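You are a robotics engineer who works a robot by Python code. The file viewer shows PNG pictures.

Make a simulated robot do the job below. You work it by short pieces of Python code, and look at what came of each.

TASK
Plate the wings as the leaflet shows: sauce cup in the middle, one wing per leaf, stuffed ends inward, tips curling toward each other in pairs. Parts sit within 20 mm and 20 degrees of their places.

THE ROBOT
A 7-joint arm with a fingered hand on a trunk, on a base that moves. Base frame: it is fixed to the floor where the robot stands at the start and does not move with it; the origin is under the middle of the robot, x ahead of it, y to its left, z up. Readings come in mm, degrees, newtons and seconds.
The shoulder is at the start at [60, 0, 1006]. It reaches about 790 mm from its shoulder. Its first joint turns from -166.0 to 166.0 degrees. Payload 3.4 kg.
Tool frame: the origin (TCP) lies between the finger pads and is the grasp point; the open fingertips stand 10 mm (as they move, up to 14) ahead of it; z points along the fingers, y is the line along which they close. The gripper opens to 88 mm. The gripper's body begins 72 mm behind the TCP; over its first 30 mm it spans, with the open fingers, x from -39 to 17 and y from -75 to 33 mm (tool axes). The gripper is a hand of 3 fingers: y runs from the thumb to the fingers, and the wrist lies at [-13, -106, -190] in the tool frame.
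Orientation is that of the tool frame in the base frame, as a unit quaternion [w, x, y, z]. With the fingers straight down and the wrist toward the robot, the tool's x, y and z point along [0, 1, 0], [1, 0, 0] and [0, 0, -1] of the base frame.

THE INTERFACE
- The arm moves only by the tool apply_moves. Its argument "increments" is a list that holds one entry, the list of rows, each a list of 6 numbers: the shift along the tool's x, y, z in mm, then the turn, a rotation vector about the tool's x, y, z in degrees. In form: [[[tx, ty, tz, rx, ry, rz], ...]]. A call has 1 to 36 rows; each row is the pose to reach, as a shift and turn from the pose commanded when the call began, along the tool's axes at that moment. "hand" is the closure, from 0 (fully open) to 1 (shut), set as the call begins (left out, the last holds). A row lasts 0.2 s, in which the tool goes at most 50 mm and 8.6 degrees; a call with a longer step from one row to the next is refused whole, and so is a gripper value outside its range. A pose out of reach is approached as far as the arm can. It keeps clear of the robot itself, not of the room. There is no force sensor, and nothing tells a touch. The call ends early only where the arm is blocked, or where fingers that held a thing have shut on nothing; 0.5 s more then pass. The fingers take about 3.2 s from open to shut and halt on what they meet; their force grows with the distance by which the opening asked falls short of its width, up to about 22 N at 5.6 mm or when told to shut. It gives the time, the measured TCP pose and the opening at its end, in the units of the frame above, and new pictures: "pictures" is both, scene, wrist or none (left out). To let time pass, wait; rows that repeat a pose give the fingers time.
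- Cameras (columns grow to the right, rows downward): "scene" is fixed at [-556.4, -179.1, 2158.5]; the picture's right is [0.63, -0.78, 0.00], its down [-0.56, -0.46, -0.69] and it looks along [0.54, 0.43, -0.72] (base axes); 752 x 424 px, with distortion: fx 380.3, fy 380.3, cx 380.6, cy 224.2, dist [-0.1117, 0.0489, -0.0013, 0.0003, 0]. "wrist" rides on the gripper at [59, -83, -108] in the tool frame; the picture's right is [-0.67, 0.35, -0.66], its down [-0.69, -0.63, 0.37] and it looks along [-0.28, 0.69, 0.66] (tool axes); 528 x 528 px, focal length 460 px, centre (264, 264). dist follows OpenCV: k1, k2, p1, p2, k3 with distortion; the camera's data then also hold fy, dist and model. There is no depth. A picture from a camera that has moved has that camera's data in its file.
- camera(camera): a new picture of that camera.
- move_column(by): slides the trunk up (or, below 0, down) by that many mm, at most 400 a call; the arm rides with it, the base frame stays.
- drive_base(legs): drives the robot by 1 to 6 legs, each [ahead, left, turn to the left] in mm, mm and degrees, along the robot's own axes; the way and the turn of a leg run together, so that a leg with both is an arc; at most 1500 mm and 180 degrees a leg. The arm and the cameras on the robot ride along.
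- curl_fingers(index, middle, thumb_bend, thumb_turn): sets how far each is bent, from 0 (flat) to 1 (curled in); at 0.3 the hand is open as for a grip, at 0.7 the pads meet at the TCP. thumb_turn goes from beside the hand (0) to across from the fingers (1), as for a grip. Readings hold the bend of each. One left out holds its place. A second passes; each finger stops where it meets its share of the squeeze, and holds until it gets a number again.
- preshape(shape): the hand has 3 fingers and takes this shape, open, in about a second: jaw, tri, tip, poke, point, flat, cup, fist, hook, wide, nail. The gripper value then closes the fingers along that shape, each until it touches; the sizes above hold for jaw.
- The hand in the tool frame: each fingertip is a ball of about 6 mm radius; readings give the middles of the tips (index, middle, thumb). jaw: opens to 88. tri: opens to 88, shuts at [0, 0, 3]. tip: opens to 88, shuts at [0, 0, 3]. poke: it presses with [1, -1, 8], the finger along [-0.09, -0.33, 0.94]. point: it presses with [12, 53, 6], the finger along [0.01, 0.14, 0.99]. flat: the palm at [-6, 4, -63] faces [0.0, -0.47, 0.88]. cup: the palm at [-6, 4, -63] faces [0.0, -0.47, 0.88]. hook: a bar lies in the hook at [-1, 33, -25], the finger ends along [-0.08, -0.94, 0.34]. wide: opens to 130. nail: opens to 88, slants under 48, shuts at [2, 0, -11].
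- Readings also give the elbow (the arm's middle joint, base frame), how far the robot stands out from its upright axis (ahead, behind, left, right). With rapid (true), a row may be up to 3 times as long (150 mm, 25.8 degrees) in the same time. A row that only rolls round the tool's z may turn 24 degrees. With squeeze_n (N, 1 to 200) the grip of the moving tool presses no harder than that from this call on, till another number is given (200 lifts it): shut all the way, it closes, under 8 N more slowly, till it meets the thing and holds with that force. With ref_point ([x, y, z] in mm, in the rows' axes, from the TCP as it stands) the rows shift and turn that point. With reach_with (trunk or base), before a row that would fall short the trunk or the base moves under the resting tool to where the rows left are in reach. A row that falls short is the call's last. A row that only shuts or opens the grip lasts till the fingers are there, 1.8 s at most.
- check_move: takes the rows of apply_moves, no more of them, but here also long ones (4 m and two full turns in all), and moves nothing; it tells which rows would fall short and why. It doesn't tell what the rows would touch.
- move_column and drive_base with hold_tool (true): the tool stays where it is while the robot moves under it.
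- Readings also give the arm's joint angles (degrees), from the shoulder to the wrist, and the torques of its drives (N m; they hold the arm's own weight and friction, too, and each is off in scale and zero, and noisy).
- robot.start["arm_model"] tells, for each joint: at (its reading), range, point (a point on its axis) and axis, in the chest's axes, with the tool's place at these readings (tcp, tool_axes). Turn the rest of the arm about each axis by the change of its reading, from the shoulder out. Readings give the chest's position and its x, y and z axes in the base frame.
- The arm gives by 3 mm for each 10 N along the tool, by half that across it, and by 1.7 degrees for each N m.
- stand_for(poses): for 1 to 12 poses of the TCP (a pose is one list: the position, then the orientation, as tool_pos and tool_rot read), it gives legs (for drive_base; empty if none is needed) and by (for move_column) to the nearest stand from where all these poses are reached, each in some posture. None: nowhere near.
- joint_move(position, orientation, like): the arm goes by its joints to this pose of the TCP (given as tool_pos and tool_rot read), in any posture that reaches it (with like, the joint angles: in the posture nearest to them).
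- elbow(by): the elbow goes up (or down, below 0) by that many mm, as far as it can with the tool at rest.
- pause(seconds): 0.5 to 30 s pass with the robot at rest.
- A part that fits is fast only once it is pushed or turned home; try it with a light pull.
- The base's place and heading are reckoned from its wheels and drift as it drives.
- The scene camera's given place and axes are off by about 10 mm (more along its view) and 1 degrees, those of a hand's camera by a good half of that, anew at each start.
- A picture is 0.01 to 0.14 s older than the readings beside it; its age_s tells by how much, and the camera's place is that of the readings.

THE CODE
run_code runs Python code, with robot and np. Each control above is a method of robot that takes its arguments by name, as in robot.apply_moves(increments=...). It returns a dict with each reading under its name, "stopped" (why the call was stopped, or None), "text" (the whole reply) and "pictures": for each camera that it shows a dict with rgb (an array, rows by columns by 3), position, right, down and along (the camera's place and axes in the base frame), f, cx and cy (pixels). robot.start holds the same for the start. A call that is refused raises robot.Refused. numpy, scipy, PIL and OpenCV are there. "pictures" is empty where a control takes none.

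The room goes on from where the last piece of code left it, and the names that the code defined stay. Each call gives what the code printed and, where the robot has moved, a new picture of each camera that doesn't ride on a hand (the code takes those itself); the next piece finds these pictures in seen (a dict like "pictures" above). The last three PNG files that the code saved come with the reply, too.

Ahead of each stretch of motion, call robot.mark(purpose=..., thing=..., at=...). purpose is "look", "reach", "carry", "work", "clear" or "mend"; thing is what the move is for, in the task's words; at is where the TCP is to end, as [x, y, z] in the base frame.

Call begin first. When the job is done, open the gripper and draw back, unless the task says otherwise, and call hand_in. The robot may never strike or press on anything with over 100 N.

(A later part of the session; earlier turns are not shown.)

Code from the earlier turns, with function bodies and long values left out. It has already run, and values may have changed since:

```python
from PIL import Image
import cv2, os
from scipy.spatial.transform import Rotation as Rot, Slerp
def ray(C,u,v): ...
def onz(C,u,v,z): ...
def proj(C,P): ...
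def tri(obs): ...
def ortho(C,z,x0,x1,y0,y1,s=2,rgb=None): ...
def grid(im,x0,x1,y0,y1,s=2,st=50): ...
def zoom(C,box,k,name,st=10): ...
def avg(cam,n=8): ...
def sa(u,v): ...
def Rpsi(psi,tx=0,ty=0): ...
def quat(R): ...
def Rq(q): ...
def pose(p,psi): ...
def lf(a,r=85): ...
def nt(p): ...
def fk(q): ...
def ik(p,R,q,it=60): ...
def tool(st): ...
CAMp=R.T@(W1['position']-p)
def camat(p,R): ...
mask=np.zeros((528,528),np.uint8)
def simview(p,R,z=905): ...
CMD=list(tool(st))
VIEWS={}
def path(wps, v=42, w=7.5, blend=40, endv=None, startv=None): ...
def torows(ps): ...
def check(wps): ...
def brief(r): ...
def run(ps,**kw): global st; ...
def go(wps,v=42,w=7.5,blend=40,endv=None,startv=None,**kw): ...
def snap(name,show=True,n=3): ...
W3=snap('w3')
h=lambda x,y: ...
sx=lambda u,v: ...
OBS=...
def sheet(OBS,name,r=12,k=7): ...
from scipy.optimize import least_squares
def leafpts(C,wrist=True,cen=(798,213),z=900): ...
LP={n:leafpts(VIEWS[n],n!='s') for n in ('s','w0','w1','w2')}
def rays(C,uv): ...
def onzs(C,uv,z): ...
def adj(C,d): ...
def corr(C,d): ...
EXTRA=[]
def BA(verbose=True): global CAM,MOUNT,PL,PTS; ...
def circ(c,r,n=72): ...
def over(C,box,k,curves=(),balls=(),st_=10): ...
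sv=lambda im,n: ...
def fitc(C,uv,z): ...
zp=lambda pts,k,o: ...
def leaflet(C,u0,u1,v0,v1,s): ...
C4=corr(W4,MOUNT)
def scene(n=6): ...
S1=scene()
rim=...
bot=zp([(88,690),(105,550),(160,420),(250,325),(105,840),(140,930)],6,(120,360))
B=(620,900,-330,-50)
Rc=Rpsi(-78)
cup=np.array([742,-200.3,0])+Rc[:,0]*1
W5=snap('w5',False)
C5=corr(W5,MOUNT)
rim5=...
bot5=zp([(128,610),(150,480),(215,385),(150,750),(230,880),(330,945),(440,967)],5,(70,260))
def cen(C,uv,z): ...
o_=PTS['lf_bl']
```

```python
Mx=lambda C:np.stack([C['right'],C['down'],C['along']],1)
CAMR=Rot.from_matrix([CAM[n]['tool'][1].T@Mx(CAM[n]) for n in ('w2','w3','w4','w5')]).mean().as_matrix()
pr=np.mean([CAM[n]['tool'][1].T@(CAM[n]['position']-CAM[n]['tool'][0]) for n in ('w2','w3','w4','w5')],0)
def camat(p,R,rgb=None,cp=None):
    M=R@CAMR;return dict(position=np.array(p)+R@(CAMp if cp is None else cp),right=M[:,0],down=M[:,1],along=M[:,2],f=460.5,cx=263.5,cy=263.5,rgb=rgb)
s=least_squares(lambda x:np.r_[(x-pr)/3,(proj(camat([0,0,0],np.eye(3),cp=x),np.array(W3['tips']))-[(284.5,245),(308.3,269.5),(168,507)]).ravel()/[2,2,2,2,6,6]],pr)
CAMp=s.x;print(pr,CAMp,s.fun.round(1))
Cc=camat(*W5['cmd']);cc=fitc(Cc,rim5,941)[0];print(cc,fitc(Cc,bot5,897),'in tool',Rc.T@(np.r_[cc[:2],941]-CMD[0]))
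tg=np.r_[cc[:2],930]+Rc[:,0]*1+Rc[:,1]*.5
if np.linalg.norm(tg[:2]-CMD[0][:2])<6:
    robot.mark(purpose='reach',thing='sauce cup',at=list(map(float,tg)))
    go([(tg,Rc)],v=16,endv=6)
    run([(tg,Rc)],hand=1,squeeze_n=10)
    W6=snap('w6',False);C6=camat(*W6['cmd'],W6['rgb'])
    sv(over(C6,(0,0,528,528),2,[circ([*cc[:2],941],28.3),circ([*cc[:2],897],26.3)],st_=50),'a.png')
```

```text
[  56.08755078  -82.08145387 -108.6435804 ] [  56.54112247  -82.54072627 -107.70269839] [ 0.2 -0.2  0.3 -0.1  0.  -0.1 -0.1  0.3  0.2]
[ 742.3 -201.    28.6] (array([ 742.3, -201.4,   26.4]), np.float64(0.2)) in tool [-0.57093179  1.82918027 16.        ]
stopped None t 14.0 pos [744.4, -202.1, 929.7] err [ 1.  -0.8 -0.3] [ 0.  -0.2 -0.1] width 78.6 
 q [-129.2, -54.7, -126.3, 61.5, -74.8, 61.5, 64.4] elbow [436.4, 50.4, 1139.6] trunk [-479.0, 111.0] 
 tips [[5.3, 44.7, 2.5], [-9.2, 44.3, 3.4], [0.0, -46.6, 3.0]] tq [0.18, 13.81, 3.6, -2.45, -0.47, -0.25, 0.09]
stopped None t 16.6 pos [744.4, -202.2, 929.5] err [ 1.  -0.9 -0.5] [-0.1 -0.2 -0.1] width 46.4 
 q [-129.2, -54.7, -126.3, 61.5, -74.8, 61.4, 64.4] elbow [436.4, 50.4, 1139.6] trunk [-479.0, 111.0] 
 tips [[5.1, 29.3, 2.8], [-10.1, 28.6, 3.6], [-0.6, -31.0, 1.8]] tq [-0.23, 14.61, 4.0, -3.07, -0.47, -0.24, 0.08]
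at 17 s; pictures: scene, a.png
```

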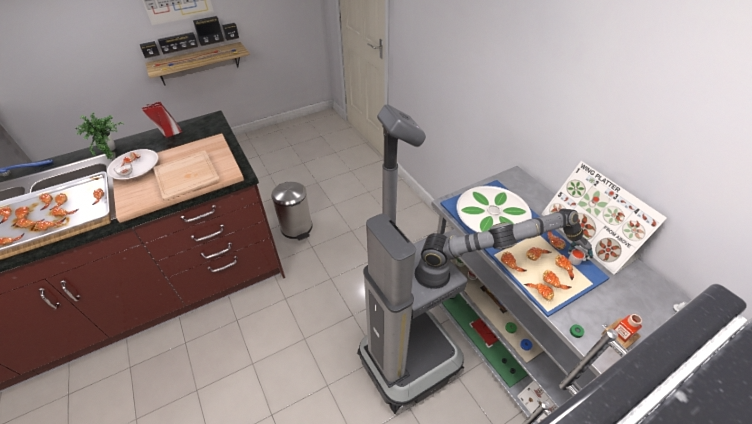

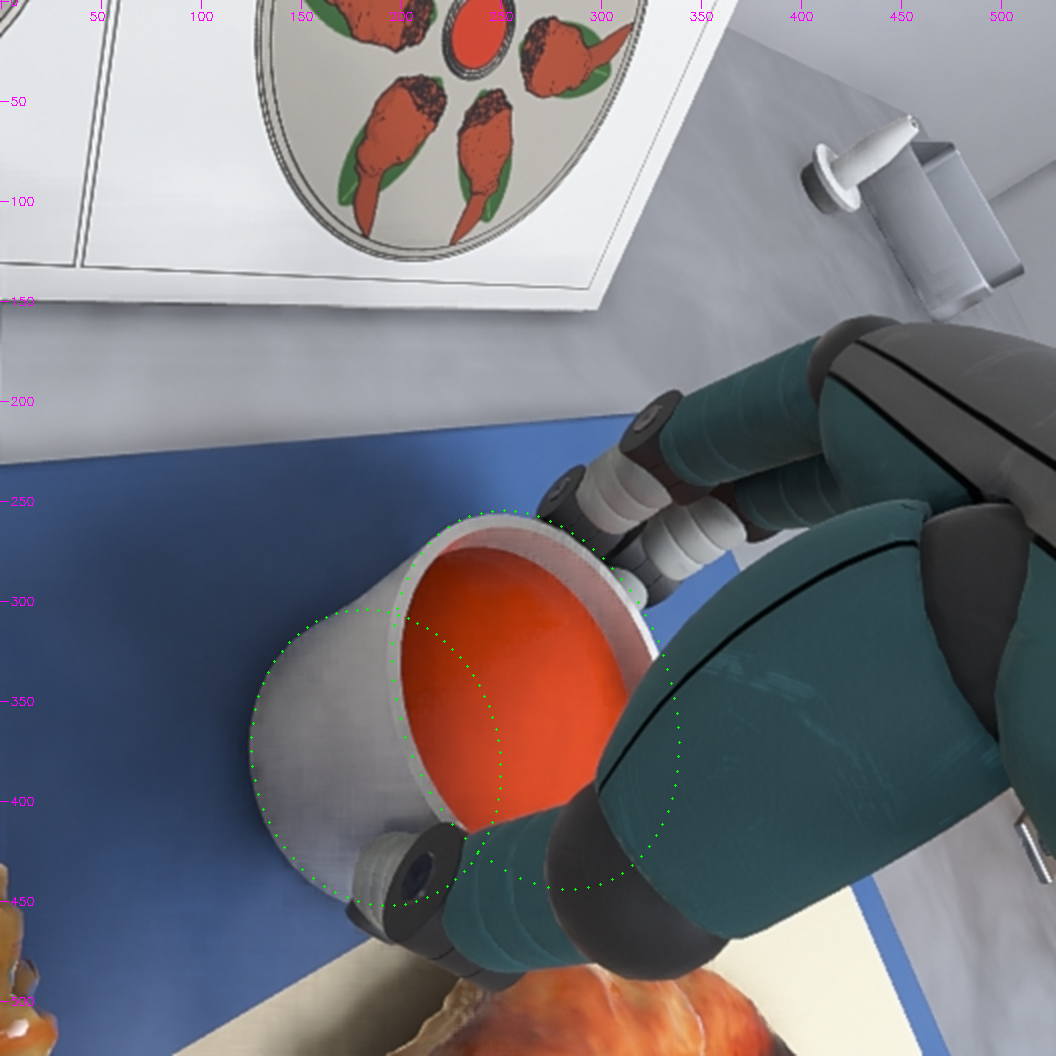

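```python
ring=np.array([783.0,215.0,0])+Rc[:,0]*1+Rc[:,1]*.7
wp=[([*CMD[0][:2],1005],Rc),([ring[0],ring[1],1005],Rc),([ring[0],ring[1],972],Rc)]
print(check(wp))
robot.mark(purpose='carry',thing='sauce cup',at=[784,215,942])
go(wp,v=32,blend=36,startv=8,endv=6)
W7=snap('w7',False);C7=camat(*W7['cmd'],W7['rgb'])
cb=CMD[0]-Rc[:,0]*1-Rc[:,1]*.7
cv_=[circ(cb+[0,0,11],28.3),circ(cb-[0,0,33],26.3),circ([783,215,918.4],32.6),circ([783,215,918.4],26.9)]
sv(over(C7,(0,0,528,528),2,cv_,st_=50),'a.png');sv(over(C7,(50,240,340,480),5,cv_),'b.png')
```

```text
every row is in reach
fingertips at the last pose, as now bent (base frame): [[795.0, 187.0, 969.0], [781.0, 183.0, 969.0], [778.0, 244.0, 970.0]]
stopped None t 21.6 pos [784.6, 213.6, 973.5] err [ 0.5 -0.9  1.5] [ 0.4 -0.2  0.1] width 46.5 
 q [-157.7, -35.5, -111.4, 92.0, -68.1, 89.9, 113.9] elbow [475.3, 168.0, 1211.2] trunk [-479.0, 111.0] 
 tips [[5.1, 29.3, 2.8], [-10.1, 28.6, 3.6], [0.0, -29.9, 3.2]] tq [-0.29, 9.49, 3.6, -3.44, -0.72, 0.21, 0.05]
at 22 s; pictures: scene, a.png, b.png
```

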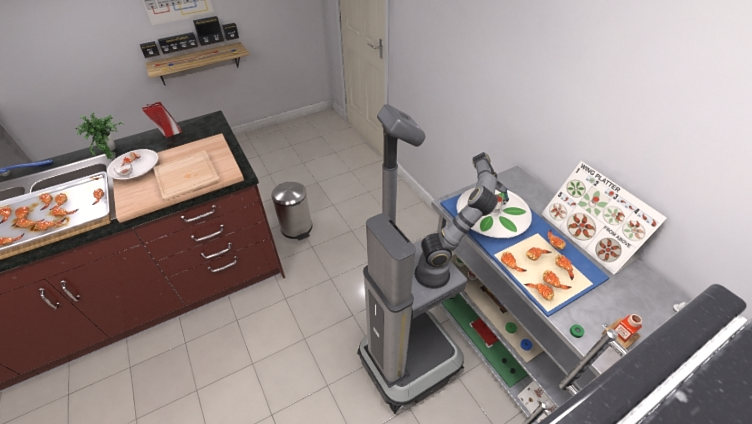

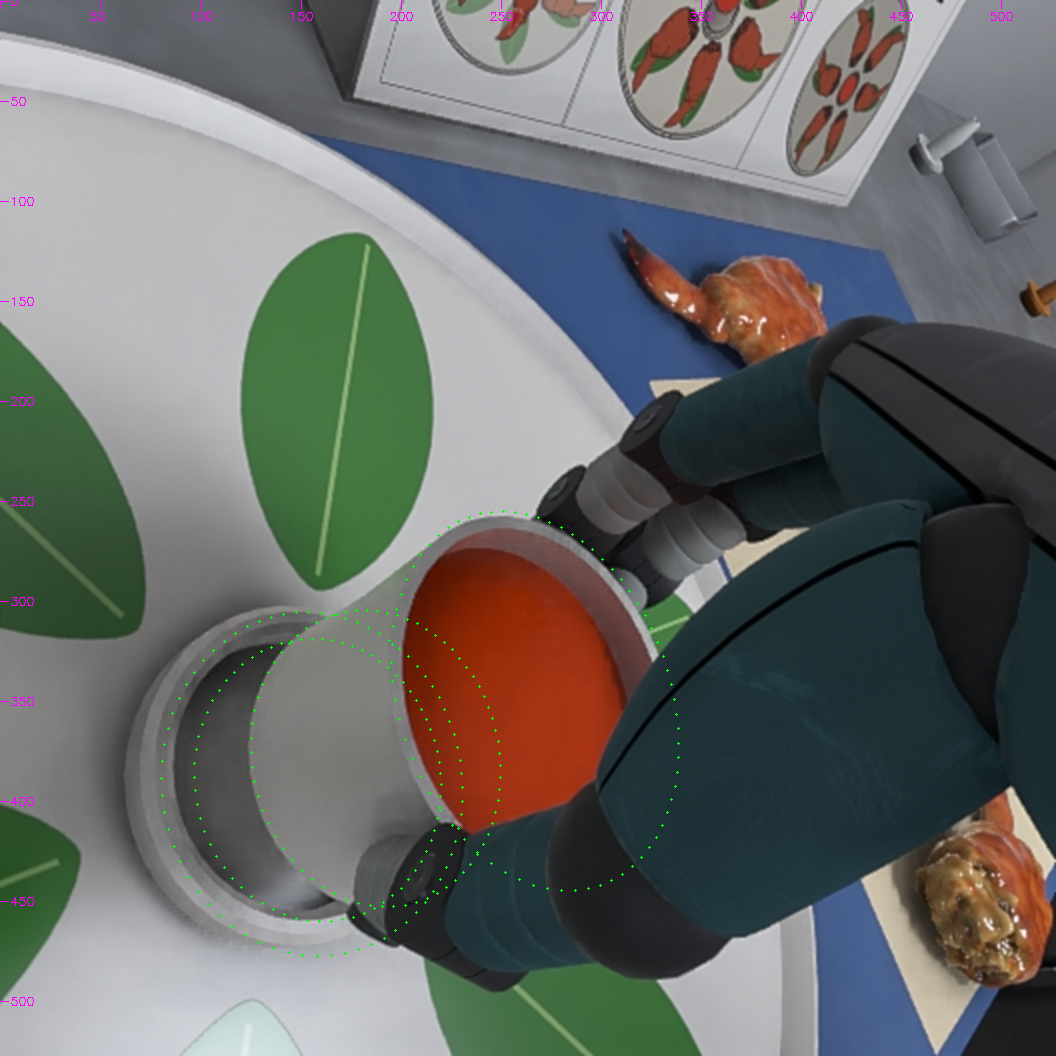

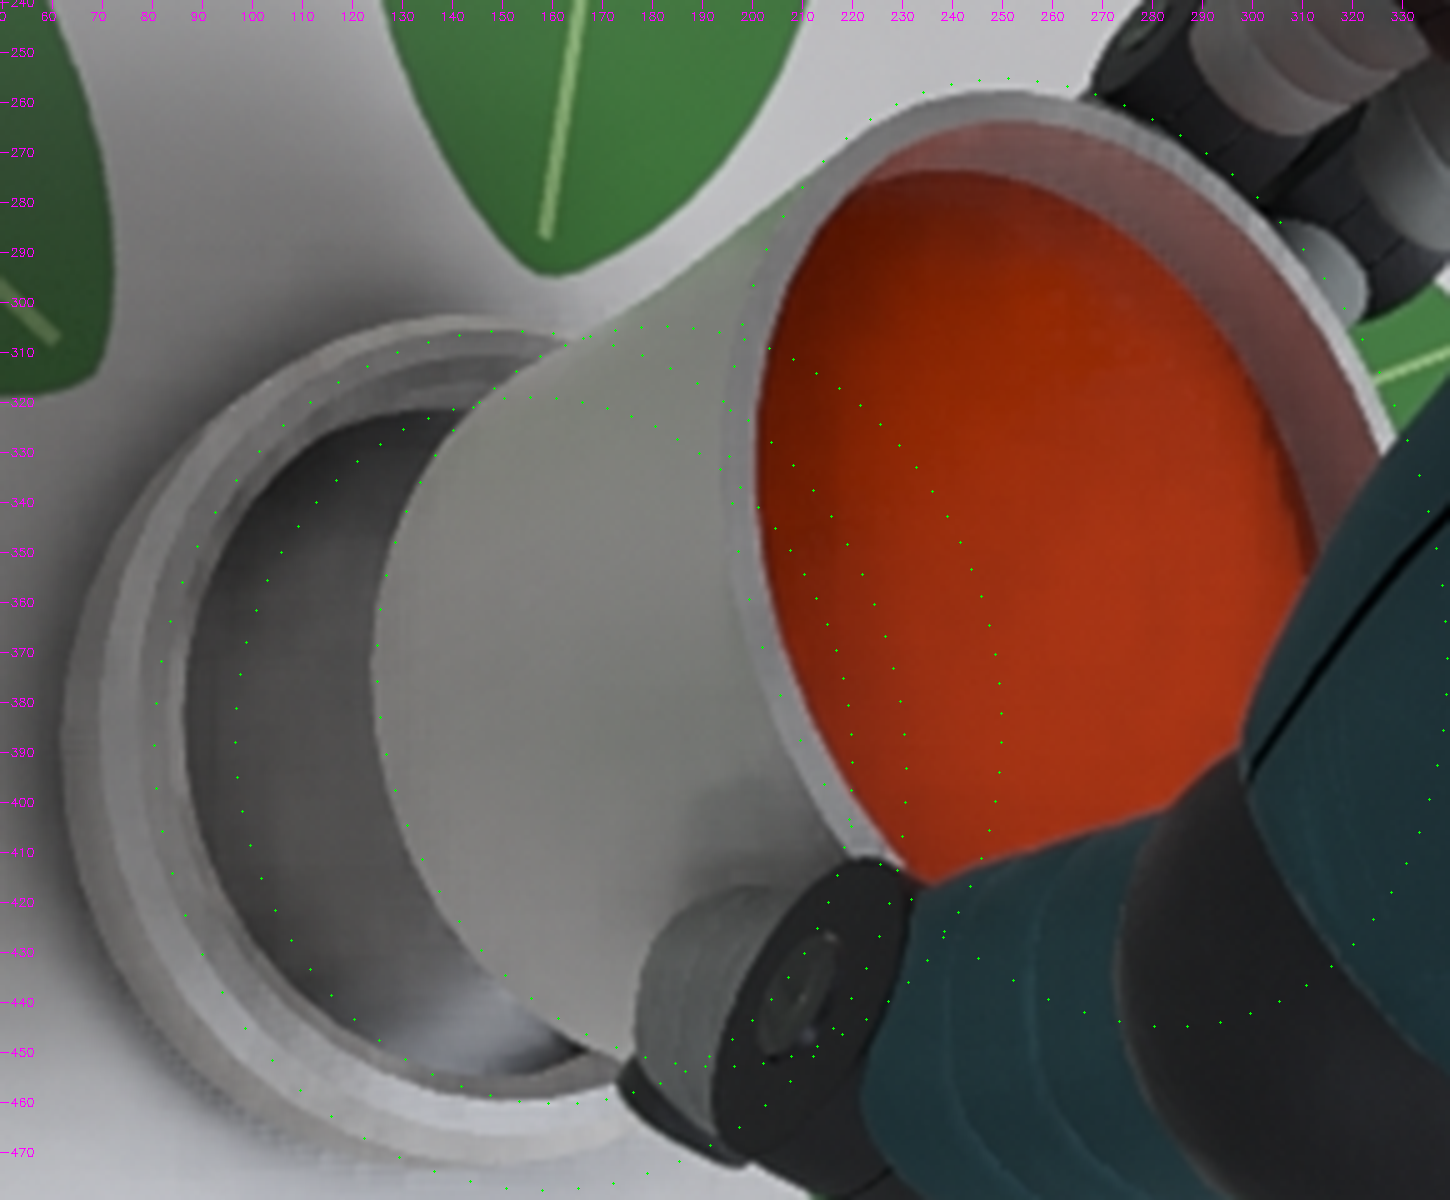

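```python
OBS['lf_bl']['w7']=h(354,98);OBS['lf_br']['w7']=h(847,206);OBS['tipA']['w7']=h(624,229);OBS['pap_fl']['w7']=h(649,381);OBS['mat_fr']['w7']=h(882,251);OBS['lf_j']['w7']=h(737,167);OBS['lf_cup2']['w7']=h(848,89)
OBS['pap_nl']={'s':sx(320,573),'w7':h(937,1054)}
del OBS['lf_j3']
lp=leafpts(W7,True,(783,215),909);lp=lp[((lp[:,0]<225)&(lp[:,1]<490)&~((lp[:,0]>200)&(lp[:,1]>400)))];LP['w7']=lp
BA(False);C=CAM['w7']
print({n:float(np.linalg.norm(proj(C,PTS[n])[0]-OBS[n]['w7']).round(1)) for n in OBS if 'w7' in OBS[n]},PTS['pap_fl'],PTS['bot'],PTS['rim'])
def tocmd(P,n):
    C=CAM[n];D=camat(*C['cmd']);return D['position']+Mx(D)@Mx(C).T@(np.array(P)-C['position'])
pc=tocmd(PL[:3],'w7');print('plate centre in cmd frame',pc,tocmd(PL[:3],'w2'),'cup bottom before',tocmd(PTS['bot'],'w5'))
b7=zp([(372,660),(385,545),(440,440),(395,820),(460,945),(545,1025),(610,1060)],5,(50,240))
r7=zp([(100,720),(115,590),(185,445),(300,345),(440,313),(560,335),(130,890),(230,1040),(380,1120),(500,1135),(600,1120)],5,(50,240))
r7i=zp([(185,720),(205,590),(280,465),(400,410),(215,870),(300,995),(420,1063),(520,1074)],5,(50,240))
r7b=zp([(62,740),(75,870),(150,1020),(280,1125),(450,1167),(75,610)],5,(50,240))
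print('cup bottom',[fitc(C7,b7,z) for z in (938,939,940)])
for z in (pc[2]+8,pc[2]+10): print('ring top',z,fitc(C7,r7,z))
for z in (pc[2]+4,pc[2]+6): print('ring in',z,fitc(C7,r7i,z))
print('ring foot',fitc(C7,r7b,pc[2]))
```

```text
mount [4.15 0.14 1.42 0.07 0.06 0.21] sd [3.62 2.1  3.35 0.14 0.13 0.14] 
plate [784.4 211.7 909.2   7.9  98.3  53.4  26. ] [1.5 1.6 5.1 0.2 0.4 0.3 0.1] rms 0.59
{'pap_fl': 0.3, 'lf_bl': 0.3, 'lf_br': 0.3, 'tipA': 0.3, 'lf_j': 0.4, 'lf_cup2': 0.4, 'mat_fr': 0.0, 'pap_nl': 0.1} [791.45284935  -9.7727472  898.4373228 ] [ 743.19241137 -204.2252334   898.53440282] [ 743.16565    -203.69003048  942.37214421]
plate centre in cmd frame [785.89932234 214.40397401 904.97765325] [784.05831884 214.65883121 907.53768164] cup bottom before [ 742.65902307 -200.44182967  898.69658545]
cup bottom [(array([782.5, 214.5,  27.1]), np.float64(0.2)), (array([782.7, 215.2,  26.9]), np.float64(0.2)), (array([783. , 215.8,  26.7]), np.float64(0.2))]
ring top 912.9776532509255 (array([787.4, 214.7,  32. ]), np.float64(0.4))
ring top 914.9776532509255 (array([787.8, 215.8,  31.7]), np.float64(0.4))
ring in 908.9776532509255 (array([785.2, 212.9,  27. ]), np.float64(0.6))
ring in 910.9776532509255 (array([785.7, 214. ,  26.7]), np.float64(0.6))
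ring foot (array([786.2, 213.7,  33.3]), np.float64(0.3))
at 22 s; pictures: none, as the robot has not moved
```

```python
tg=CMD[0]+[3.1,-1.6,0];tg[2]=949
go([(tg,Rc)],v=12,endv=4,startv=8)
W8=snap('w8',False);C8=camat(*W8['cmd'],W8['rgb'])
cv_=[circ([785.9,214.4,905],33.2),circ([785.9,214.4,913],32)]
sv(over(C8,(0,0,528,528),2,cv_,st_=50),'a.png');sv(over(C8,(50,240,340,480),5,cv_),'b.png')
def platefit(C,lp,z0=906,fixz=False):
    def r(x):
        P=onzs(C,lp,x[2])[:,:2]-x[:2];a=np.arctan2(P[:,1],P[:,0])-np.radians(x[3]);a=(a+np.pi/6)%(np.pi/3)-np.pi/6;rr=np.linalg.norm(P,axis=1)
        X=rr*np.cos(a)-PL[4];Y=rr*np.sin(a);e=np.sqrt((X/PL[5])**2+(Y/PL[6])**2);gr=np.sqrt((X/PL[5]**2)**2+(Y/PL[6]**2)**2)/e
        return np.r_[(e-1)/gr,(x[2]-z0)*(100 if fixz else 0)]
    s=least_squares(r,[785,214,z0,7.9],loss='cauchy',f_scale=.7);return s.x.round(2),np.median(abs(s.fun)).round(2)
lp=leafpts(W8,True,(783,215),909);lp8=lp[((lp[:,0]<225)&(lp[:,1]<490)&~((lp[:,0]>160)&(lp[:,1]>280)))]
print(platefit(C7,LP['w7']),platefit(C8,lp8))
```

```text
stopped None t 22.5 pos [789.2, 212.9, 949.9] err [ 2.  -0.   0.9] [ 0.4 -0.2  0.2] width 46.5 
 q [-158.9, -37.8, -113.3, 93.4, -70.1, 88.1, 116.3] elbow [483.2, 165.2, 1203.2] trunk [-479.0, 111.0] 
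 tips [[5.1, 29.3, 2.8], [-8.3, 28.6, 3.2], [-0.9, -30.9, 2.2]] tq [-0.01, 9.87, 3.74, -2.82, -0.67, 0.19, 0.09]
(array([786.25, 214.91, 906.48,   8.02]), np.float64(0.65)) (array([785.63, 214.24, 906.4 ,   8.04]), np.float64(0.61))
at 23 s; pictures: scene, a.png, b.png
```

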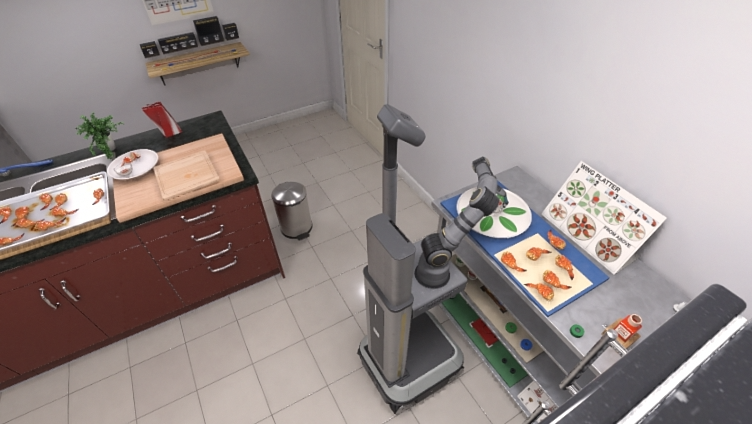

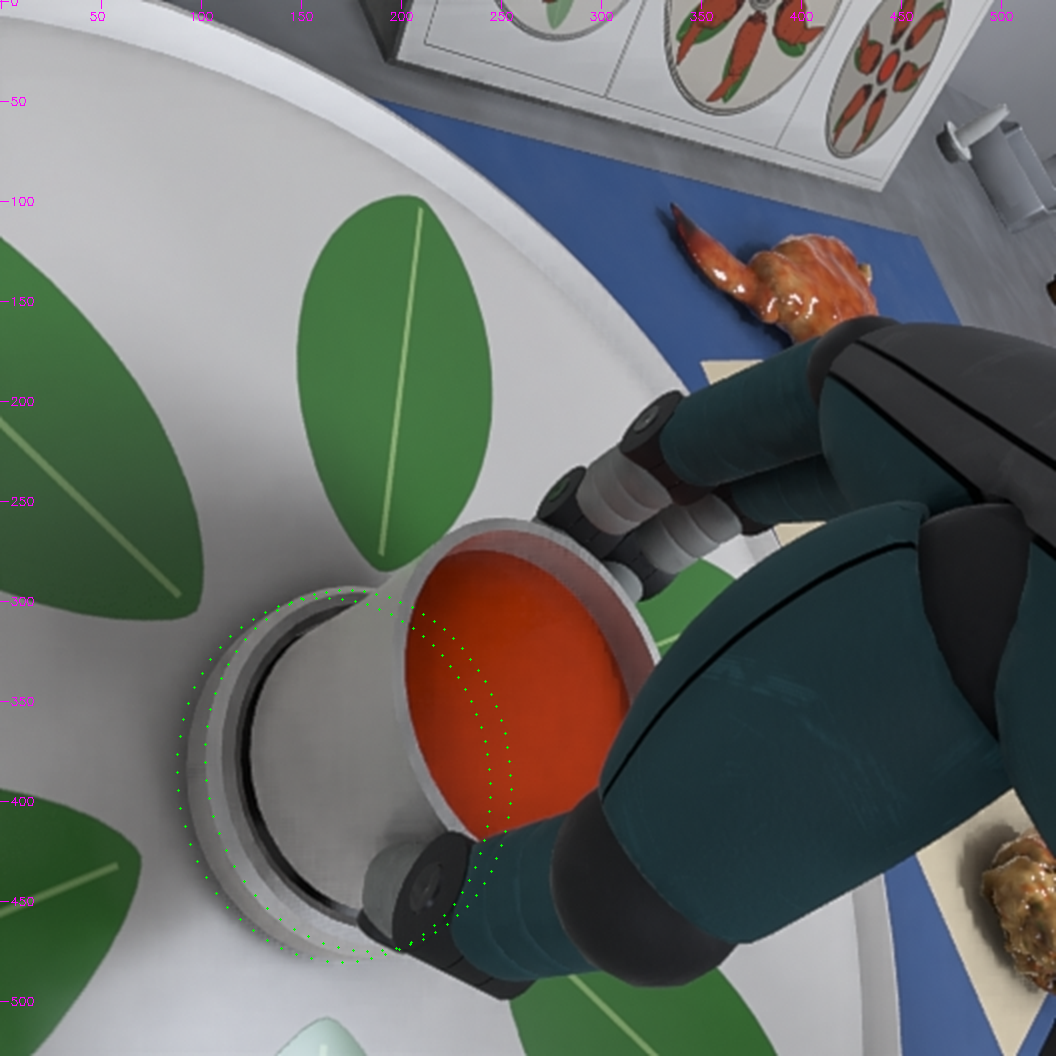

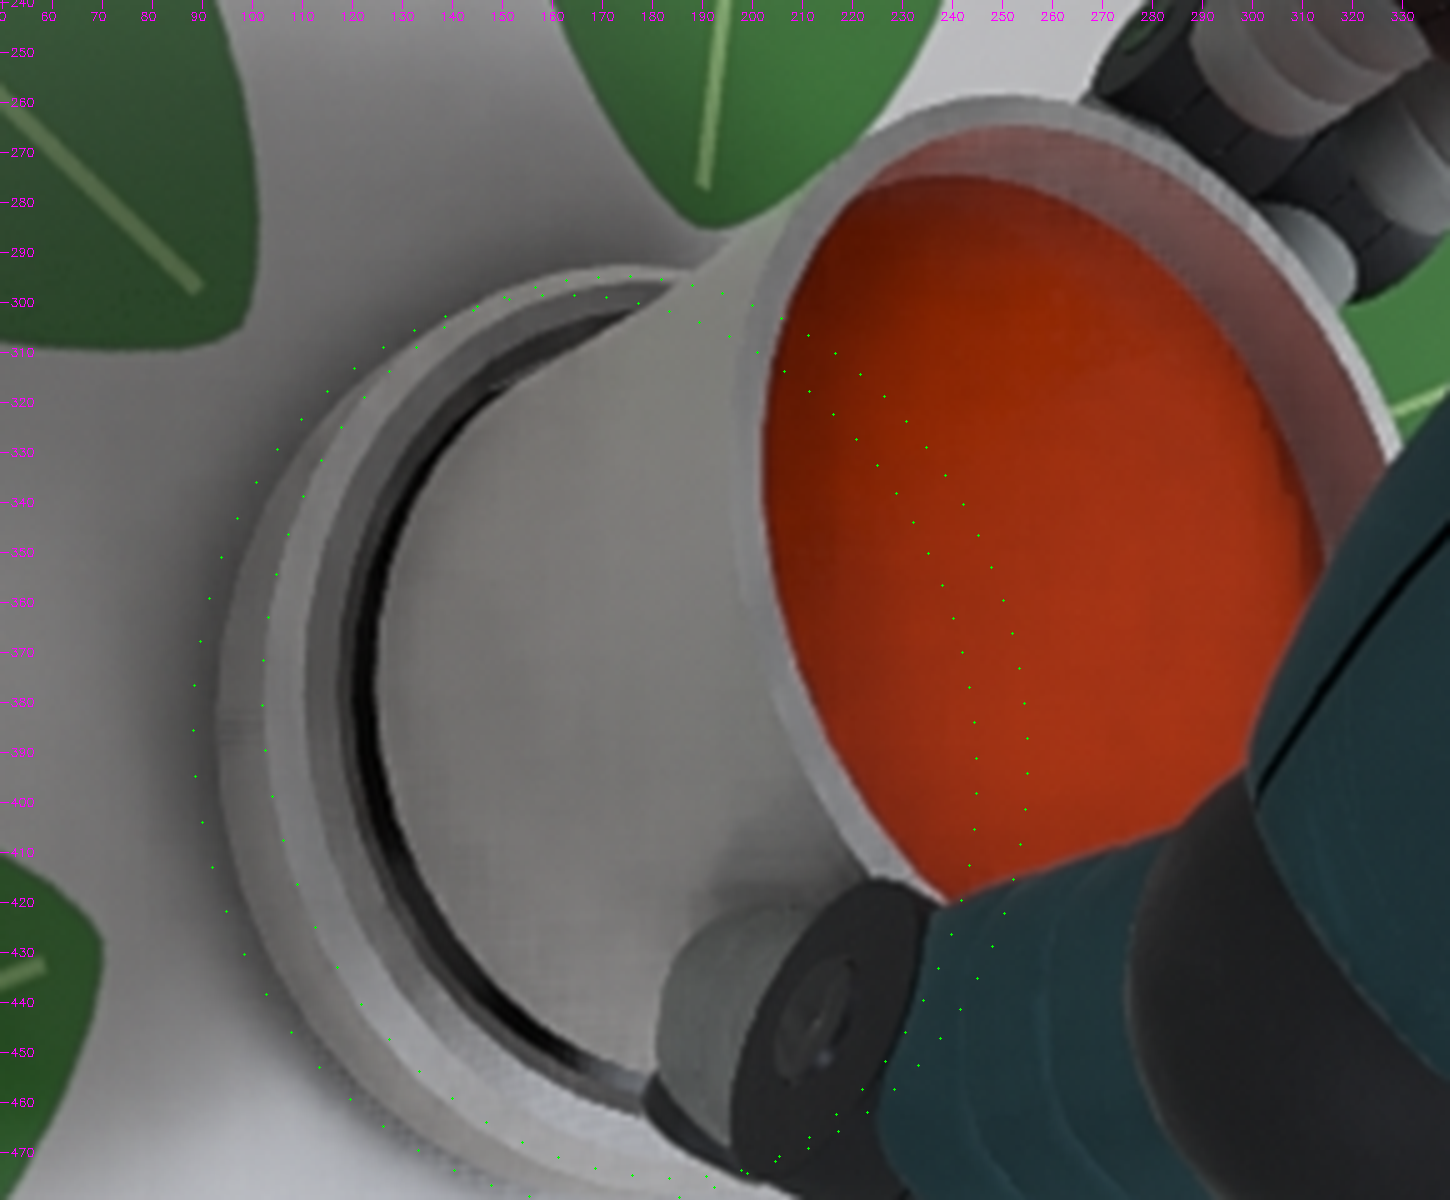

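```python
tg=CMD[0]+[-.3,0,0];tg[2]=936
go([(tg,Rc)],v=5,endv=3,startv=5)
W9=snap('w9',False);C9=camat(*W9['cmd'],W9['rgb'])
lp=leafpts(W9,True,(783,215),909);lp9=lp[((lp[:,0]<250)&(lp[:,1]<490)&~((lp[:,0]>160)&(lp[:,1]>255)))]
pf=platefit(C9,lp9);print(pf);x_,y_,z_=pf[0][:3]
cv_=[circ([x_,y_,z_+44],28.3),circ([x_,y_,z_],26.3)]
sv(over(C9,(50,240,340,480),5,cv_),'b.png')
```

```text
stopped None t 23.4 pos [786.4, 212.0, 938.7] err [-0.5 -0.9  2.7] [ 0.4 -0.2  0.2] width 46.3 
 q [-159.0, -38.7, -114.0, 94.7, -71.0, 87.0, 117.8] elbow [487.1, 159.3, 1199.6] trunk [-479.0, 111.0] 
 tips [[5.1, 28.5, 3.1], [-8.3, 28.6, 3.2], [-0.3, -31.9, 1.0]] tq [-0.2, 8.06, 2.76, -2.15, -0.34, 0.1, 0.06]
(array([786.42, 214.74, 905.32,   8.08]), np.float64(0.47))
at 23 s; pictures: scene, b.png
```

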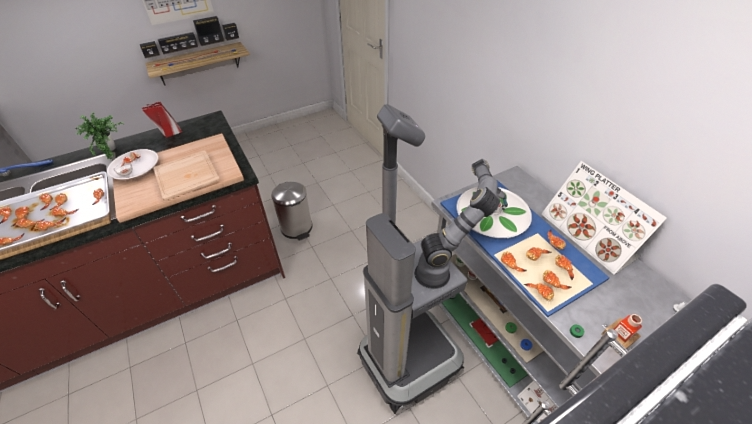

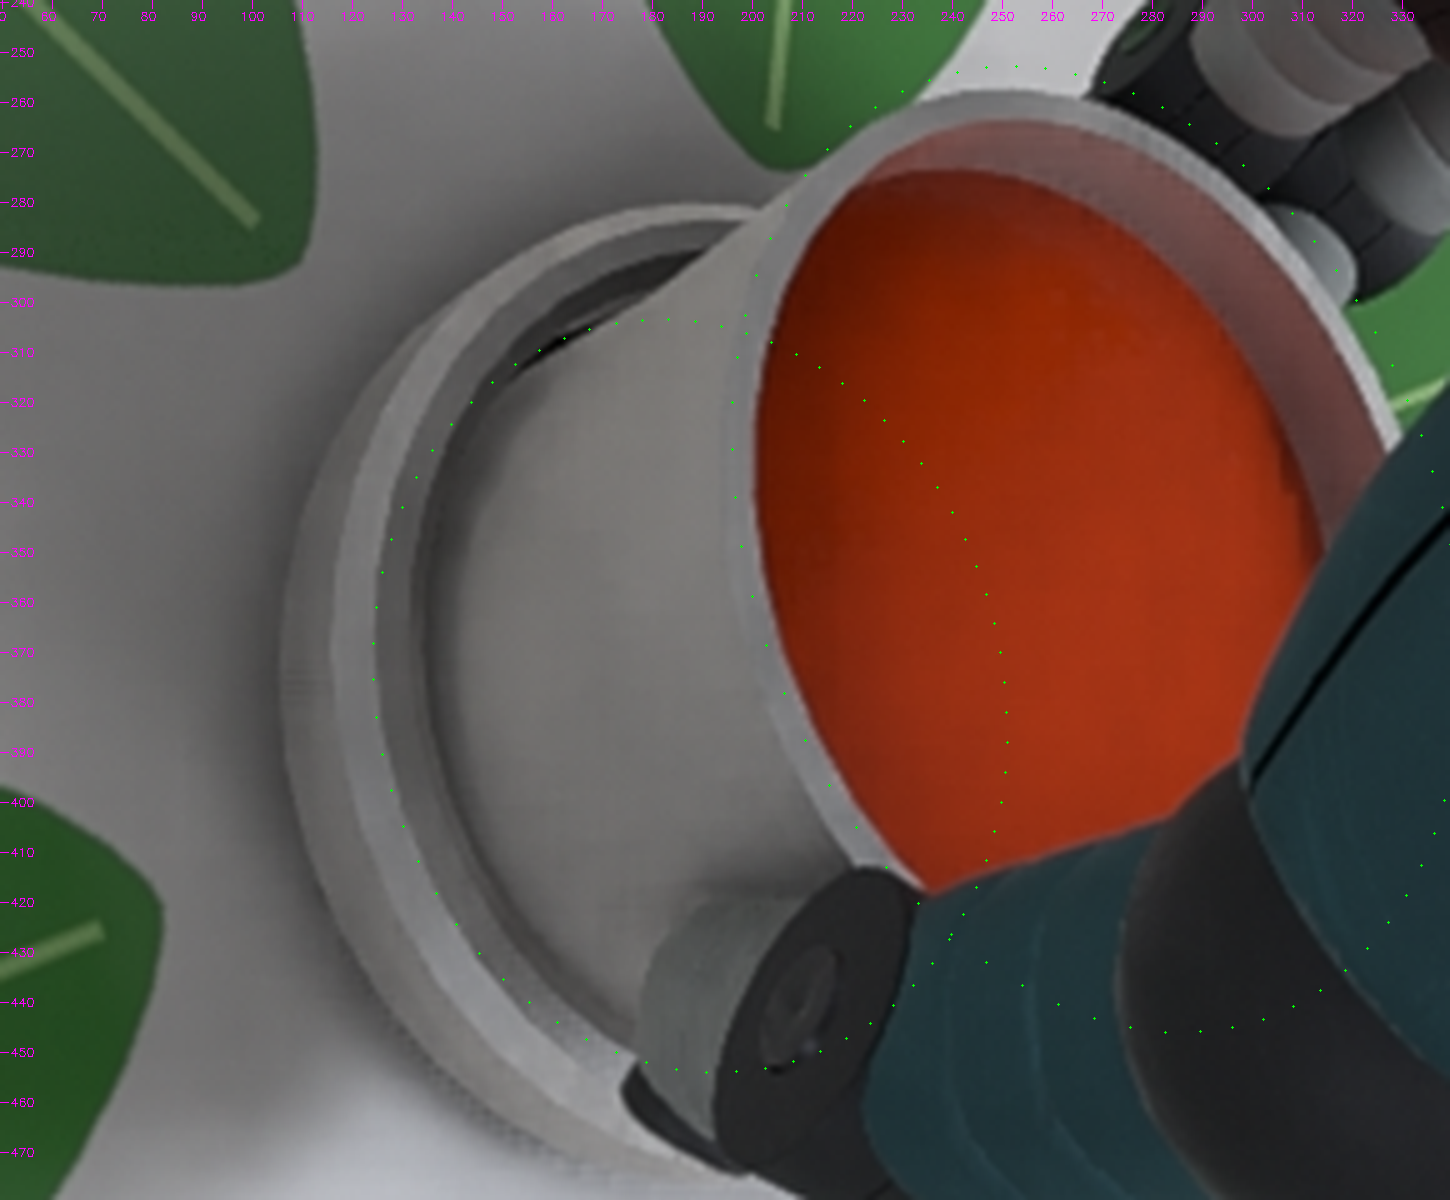

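```python
from scipy.optimize import minimize
SEC=np.array([(-37,7,6),(-32,17,12),(-21,25,16),(-5,27,17.5),(10,25,16),(25,19,13),(35,14,10),(43,13,9),(47,8,6)],float)
TIP=np.array([(42,4,7),(50,10,7.5),(60,18,8.5),(68,29,6),(75,40,1)],float)
AN=np.linspace(0,2*np.pi,16,endpoint=False)
def wingrings(x,y,th,hd,z0=898,hs=1.,ws=1.,tipd=(0,0)):
    zc=17.5*hs;Rz=Rot.from_euler('z',th,degrees=True).as_matrix();o=np.array([x,y,z0])
    b=[np.c_[np.full(16,s),w*ws*np.cos(AN),zc-max(s,-10)*.09+h_*hs*np.sin(AN)]@Rz.T+o for s,w,h_ in SEC]
    t=[np.c_[s+tipd[0]*i/4-.7*r*np.cos(AN),hd*(l+tipd[1]*i/4+.7*r*np.cos(AN)),(zc-5)*(1-i/4)+5*i/4+.6*r*np.sin(AN)]@Rz.T+o for i,(s,l,r) in enumerate(TIP)]
    return b,t
def wingmask(C,box,k,*a,**kw):
    m=np.zeros(((box[3]-box[1])*k,(box[2]-box[0])*k),np.uint8)
    for part in wingrings(*a,**kw):
        uv=((proj(C,np.vstack(part))-box[:2]+.5)*k-.5).reshape(len(part),16,2)
        for i in range(len(part)-1): cv2.fillConvexPoly(m,cv2.convexHull((np.vstack(uv[i:i+2])*16).astype(np.int32)),255,cv2.LINE_AA,4)
    return m
def wseg(C,box,k):
    im=np.array(Image.fromarray(C['rgb']).crop(tuple(box)).resize(((box[2]-box[0])*k,(box[3]-box[1])*k),Image.BICUBIC)).astype(float)
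    s=(im[...,0]-im[...,2])/(im[...,0]+8);fg=np.clip((s-.33)/.08,0,1)*(im[...,0]>im[...,1])
    return cv2.morphologyEx(fg.astype(np.float32),cv2.MORPH_CLOSE,np.ones((7,7)))
def wbox(C,w,z0):
    uv=proj(C,np.vstack(sum(wingrings(*w[:4],z0=z0),[])));H_,W_=C['rgb'].shape[:2];m=max(3,.15*np.ptp(uv,axis=0).max())
    return np.array([max(0,uv[:,0].min()-m),max(0,uv[:,1].min()-m),min(W_,uv[:,0].max()+m),min(H_,uv[:,1].max()+m)]).astype(int)
def wfit(w,cams,z0=898,free=False,hs=1.,ws=1.):
    D=[]
    for C in cams:
        sc='dist' in C;k=5 if sc else 1;box=wbox(C,w,z0)
        if box[2]-box[0]<5 or box[3]-box[1]<5: continue
        fg=wseg(C,box,k);ok=np.ones_like(fg) if sc else (cv2.dilate(C.get('mask',mask),np.ones((17,17),np.uint8))[box[1]:box[3],box[0]:box[2]]==0)*1.
        D.append((C,box,k,fg,ok,wingmask(C,box,k,*w[:4],z0=z0).sum()/255+1))
    def f(x):
        kw=dict(z0=z0,tipd=x[3:5],hs=hs+(x[5]/20 if free else 0),ws=ws+(x[6]/20 if free else 0))
        return sum((abs(wingmask(C,box,k,*x[:3],w[3],**kw)/255-fg)*ok).sum()/A for C,box,k,fg,ok,A in D)+1e-4*(x[3:5]**2).sum()
    x=np.r_[w[:3],0,0,[0,0] if free else []]
    for sp in (4,2):
        s=minimize(f,x,method='Nelder-Mead',options=dict(initial_simplex=np.vstack([x,x+sp*np.eye(len(x))]),xatol=.1,fatol=1e-4,maxfev=400));x=s.x
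    return x,s.fun/len(D)
def wover(C,w,z0=898,size=330,**kw):
    box=wbox(C,w,z0);k=max(1,int(np.ceil(size/max(box[2]-box[0],box[3]-box[1]))))
    im=np.array(Image.fromarray(C['rgb']).crop(tuple(box)).resize(((box[2]-box[0])*k,(box[3]-box[1])*k),Image.BICUBIC))
    cs,_=cv2.findContours((wingmask(C,box,k,*w[:4],z0=z0,**kw)>127).astype(np.uint8),0,1);cv2.drawContours(im,cs,-1,(0,255,255),1)
    f=size/max(im.shape[:2]);im=cv2.resize(im,None,fx=f,fy=f,interpolation=cv2.INTER_AREA);o=np.zeros((size,size,3),np.uint8);o[:im.shape[0],:im.shape[1]]=im[:size,:size];return o
def tile(ts,n=5):
    ts=list(ts)
    while len(ts)%n: ts.append(ts[0]*0)
    return np.vstack([np.hstack(ts[i:i+n]) for i in range(0,len(ts),n)])
WG={'A':[776,-106,72,-1],'B':[650,-45,-12,-1],'C':[688,-162,255,-1],'D':[556,28,238,1],'E':[574,-157,254,1],'F':[497,-164,74,1]}
ts=[]
for n,vs in dict(A=['s','w3','w7','w1'],B=['s','w3'],C=['s','w3','w0'],D=['s','w7'],E=['s','w2','w0'],F=['s']).items():
    fr=n in 'ACE';x,e=wfit(WG[n],[CAM[v] for v in vs],free=fr);print(n,x.round(1),round(e,3));WG[n][:3]=x[:3]
    ts+=[wover(CAM[v],WG[n],tipd=x[3:5],**(dict(hs=1+x[5]/20,ws=1+x[6]/20) if fr else {})) for v in vs]
sv(tile(ts),'a.png')
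```

```text
A [ 779.8 -104.7   66.6   -3.5  -10.7   -3.2   -1.4] 0.122
B [653.7 -49.3 -18.4  -2.6  -9.2] 0.123
C [ 688.3 -168.4  251.8   -6.2   -7.2   -6.3    1.5] 0.42
D [553.9  22.7 240.2  -4.2   1.3] 0.134
E [ 575.  -156.8  256.3   -4.3   -5.9   -3.9    2.3] 0.505
F [ 497.3 -165.5   75.7   -0.7   -3.9] 0.662
at 23 s; pictures: a.png
```

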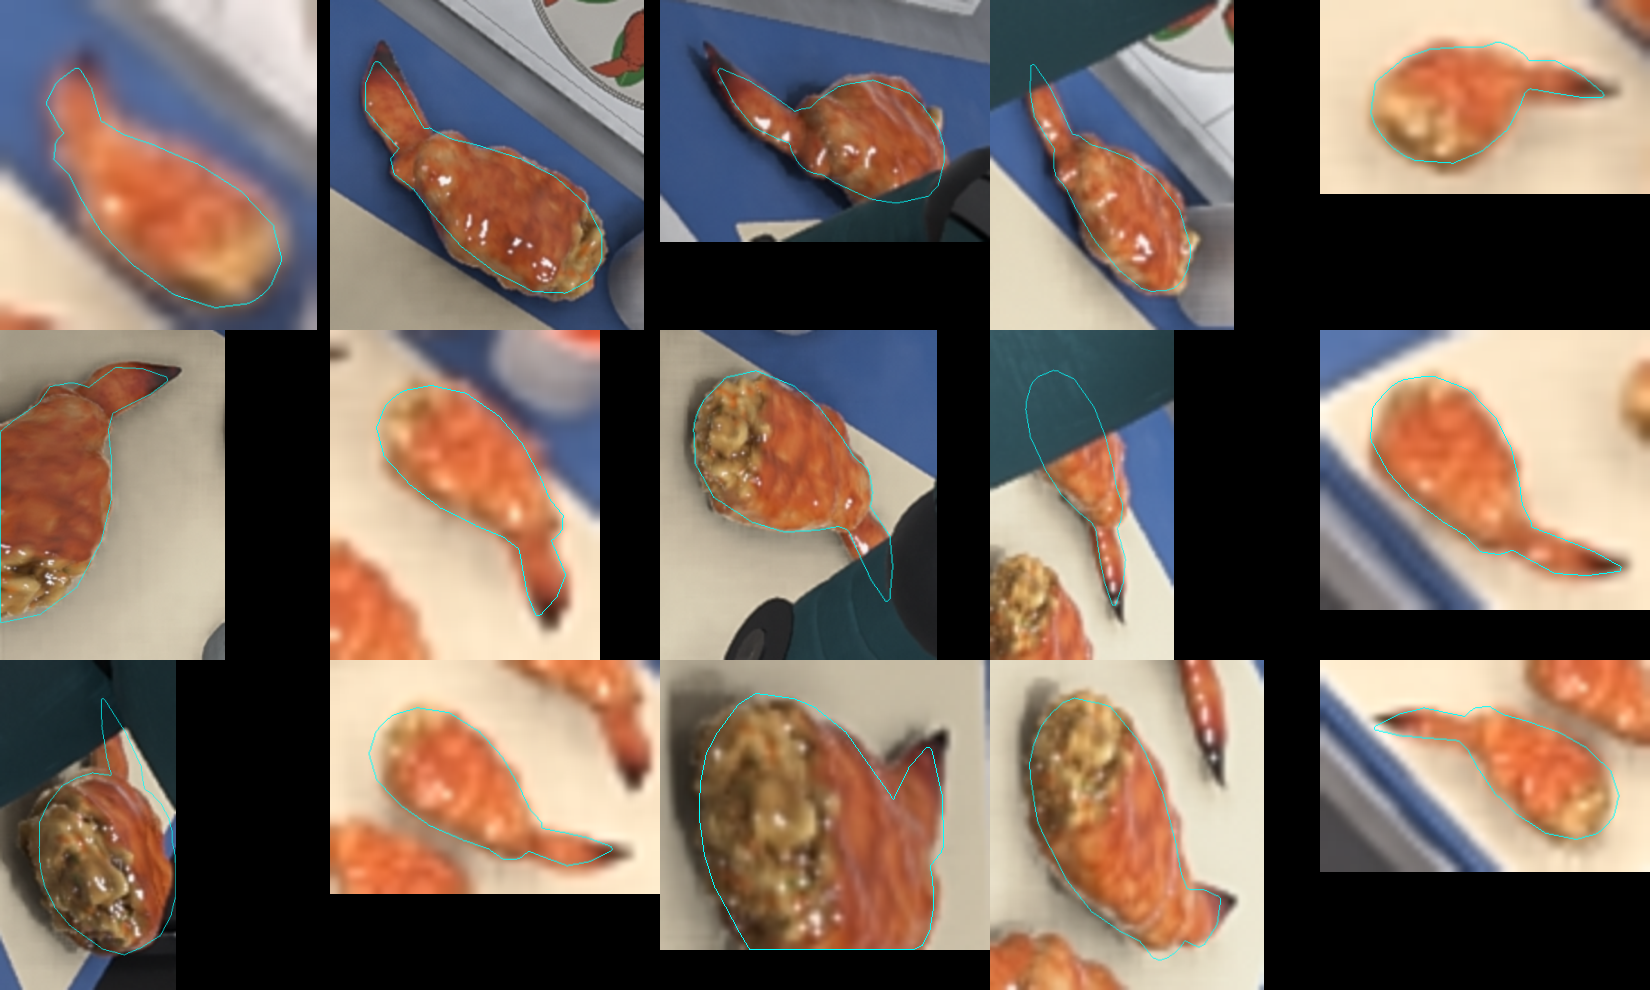

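```python
EXTRA[:]=[lambda m,cams,pl,pts:(np.mean([cams[n]['cmd'][1].T@(cams[n]['position']-cams[n]['cmd'][0]) for n in ('w2','w3','w4','w5','w7')],0)-CAMp)/.3]
BA(False);print({k:PTS[k].round(1) for k in ('pap_fl','tipA','tipB','tipC','tipE','bot')})
for n,vs in dict(A=['s','w3','w7','w1'],B=['s','w3'],C=['s','w3','w0'],D=['s','w7'],E=['s','w2','w0'],F=['s']).items():
    x,e=wfit(WG[n],[CAM[v] for v in vs],z0=897,hs=.83,ws=1.04);WG[n][:3]=x[:3]
    if 'tip'+n in PTS:
        d=PTS['tip'+n][:2]-x[:2];WG[n][2]=(np.degrees(np.arctan2(d[1],d[0]))-28*WG[n][3])%360
    print(n,x.round(1),np.round(WG[n],1))
PC=np.array([785.6,214.5])
def leafp(a,z,r=78): return np.r_[PC+r*np.array([np.cos(np.radians(a)),np.sin(np.radians(a))]),z]
def seq(items):
    w=[([*CMD[0][:2],1000],CMD[1])]
    for n,s,a in items:
        g=WG[n];w+=[([*g[:2],980],Rpsi(g[2]+s)),([*g[:2],912],Rpsi(g[2]+s)),(leafp(a,990),Rpsi(a+s)),(leafp(a,921),Rpsi(a+s))]
    return w
for it in ([('E',90,248),('B',90,308),('F',-90,8)],[('D',90,248),('B',90,308),('E',90,8)],[('A',-90,68),('D',90,128),('C',90,188)],[('A',-90,68),('F',-90,128),('C',90,188)],[('D',-90,128)]):
    try: print(it,check(seq(it)))
    except Exception as ex: print(it,ex)
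```

```text
mount [-0.04  0.89 -0.26  0.19  0.06  0.11] sd [0.59 0.61 0.58 0.14 0.13 0.14] 
plate [784.2 215.7 906.9   8.   98.4  53.5  26.1] [0.8 0.8 1.3 0.2 0.3 0.2 0.1] rms 0.6
{'pap_fl': array([791.8,  -6.1, 896.3]), 'tipA': array([845.9, -47.2, 902.2]), 'tipB': array([ 716.4, -102.7,  904.4]), 'tipC': array([ 629.6, -226.9,  902.4]), 'tipE': array([ 596.1, -238.6,  901.8]), 'bot': array([ 743.6, -202.3,  893.8])}
A [779.6 -99.7  67.5  -4.9  -9.9] [779.6 -99.7  66.4  -1. ]
B [654.3 -45.9 -18.3  -3.6  -8.6] [654.3 -45.9 345.6  -1. ]
C [ 685.9 -163.4  252.6   -7.4   -8.2] [ 685.9 -163.4  256.4   -1. ]
D [ 5.544e+02  2.580e+01  2.407e+02 -3.000e+00 -2.000e-01] [554.4  25.8 240.7   1. ]
E [ 575.  -152.1  254.3   -4.3   -3.8] [ 575.  -152.1  255.7    1. ]
F [ 498.8 -163.1   75.7   -1.    -2.7] [ 498.8 -163.1   75.7    1. ]
[('E', 90, 248), ('B', 90, 308), ('F', -90, 8)] every row is in reach
fingertips at the last pose, as now bent (base frame): [[872.0, 198.0, 918.0], [859.0, 195.0, 918.0], [858.0, 257.0, 920.0]]
[('D', 90, 248), ('B', 90, 308), ('E', 90, 8)] would fall short: row 12, 13 (row 12: joint 1 at its end (1 is at the shoulder); short by 35.0 mm and 8.0 degrees; the last pose is in reach with the trunk moved by 50.0 mm; with reach_with the robot looks for a place from which the rows are in reach)
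fingertips at the last pose, as now bent (base frame): [[854.0, 252.0, 919.0], [867.0, 255.0, 919.0], [867.0, 193.0, 919.0]]
[('A', -90, 68), ('D', 90, 128), ('C', 90, 188)] every row is in reach
fingertips at the last pose, as now bent (base frame): [[717.0, 176.0, 918.0], [705.0, 173.0, 918.0], [704.0, 235.0, 919.0]]
[('A', -90, 68), ('F', -90, 128), ('C', 90, 188)] every row is in reach
fingertips at the last pose, as now bent (base frame): [[717.0, 176.0, 918.0], [705.0, 173.0, 918.0], [704.0, 235.0, 919.0]]
[('D', -90, 128)] would fall short: row 2, 3, 4 (row 2: joint 3, 7 at its end (1 is at the shoulder); short by 17.0 mm and 9.0 degrees; another posture of the arm reaches the last pose; with reach_with the robot looks for a place from which the rows are in reach)
fingertips at the last pose, as now bent (base frame): [[757.0, 297.0, 919.0], [765.0, 287.0, 919.0], [712.0, 256.0, 919.0]]
at 23 s; pictures: scene
```

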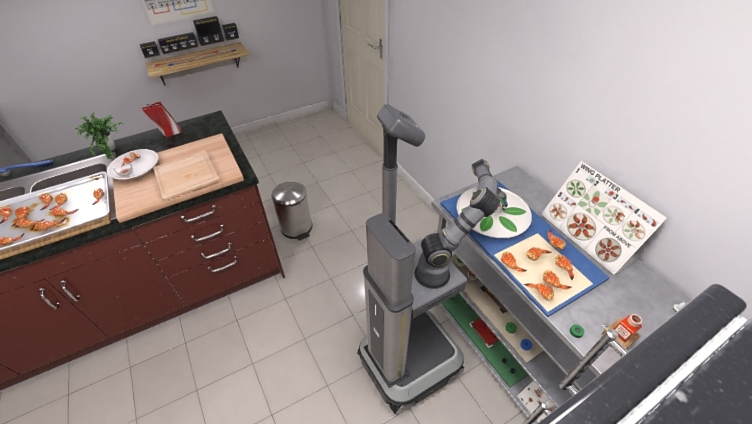

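```python
def gpose(n,s,z,dx=1.5):
    g=WG[n];a=np.radians(g[2]);R=Rpsi(g[2]+s);return np.array([g[0]+dx*np.cos(a),g[1]+dx*np.sin(a),z])+R[:,0]*1+R[:,1]*1,R
def look_wing(n,name,z0=897):
    W_=snap(name,False);C=camat(*W_['cmd'],W_['rgb']);CAM[name]=C;S=scene(3)
    x,e=wfit(WG[n],[C],z0=z0,hs=.83,ws=1.04);print('fit',x.round(1),round(e,2),'prior',np.round(WG[n],1))
    im=over(C,(0,0,528,528),2,st_=50)
    for w_,col,kw in ((WG[n],(255,255,0),{}),([*x[:3],WG[n][3]],(0,255,255),dict(tipd=x[3:5]))):
        cs,_=cv2.findContours((wingmask(C,np.array([0,0,528,528]),2,*w_,z0=z0,hs=.83,ws=1.04,**kw)>127).astype(np.uint8),0,1);cv2.drawContours(im,cs,-1,col,1)
    sv(im,'a.png');B=(420,980,-330,420);sv(grid(ortho(S,912,*B,s=1.5),*B,s=1.5),'b.png');return x,C,S
robot.mark(purpose='clear',thing='sauce cup',at=[787,213,995])
run([tuple(CMD)],hand=0.17)
p,R=gpose('E',90,958)
robot.mark(purpose='reach',thing='wing',at=[float(p[0]),float(p[1]),911])
go([([*CMD[0][:2],1005],Rc),([p[0],p[1],1000],R),(p,R)],blend=34,startv=10)
x,C,S=look_wing('E','e1')
```

```text
stopped None t 24.8 pos [786.9, 211.8, 935.9] err [-0.  -1.1 -0.1] [ 0.4 -0.2  0.1] width 72.3 
 q [-158.9, -38.8, -114.0, 94.9, -71.1, 86.8, 118.0] elbow [488.6, 161.9, 1202.4] trunk [-479.0, 111.0] 
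 tips [[4.8, 42.0, 3.0], [-9.0, 41.9, 3.2], [0.3, -43.3, 2.0]] tq [-0.22, 9.72, 3.71, -2.54, -0.48, 0.26, 0.07]
stopped None t 28.9 pos [575.1, -155.4, 957.2] err [-0.8 -2.6 -0.8] [ 0.4  0.  -0.2] width 72.5 
 q [-72.9, -68.4, -82.6, 94.6, -57.1, 59.8, -17.5] elbow [218.4, 34.3, 1109.9] trunk [-479.0, 111.0] 
 tips [[4.8, 42.0, 3.0], [-9.0, 41.9, 3.2], [0.3, -43.3, 2.0]] tq [-0.41, 9.53, 6.33, -1.1, 0.1, -0.32, 0.09]
fit [ 573.7 -155.3  249.7    0.8    0. ] 0.1 prior [ 575.  -152.1  255.7    1. ]
at 29 s; pictures: scene, a.png, b.png
```

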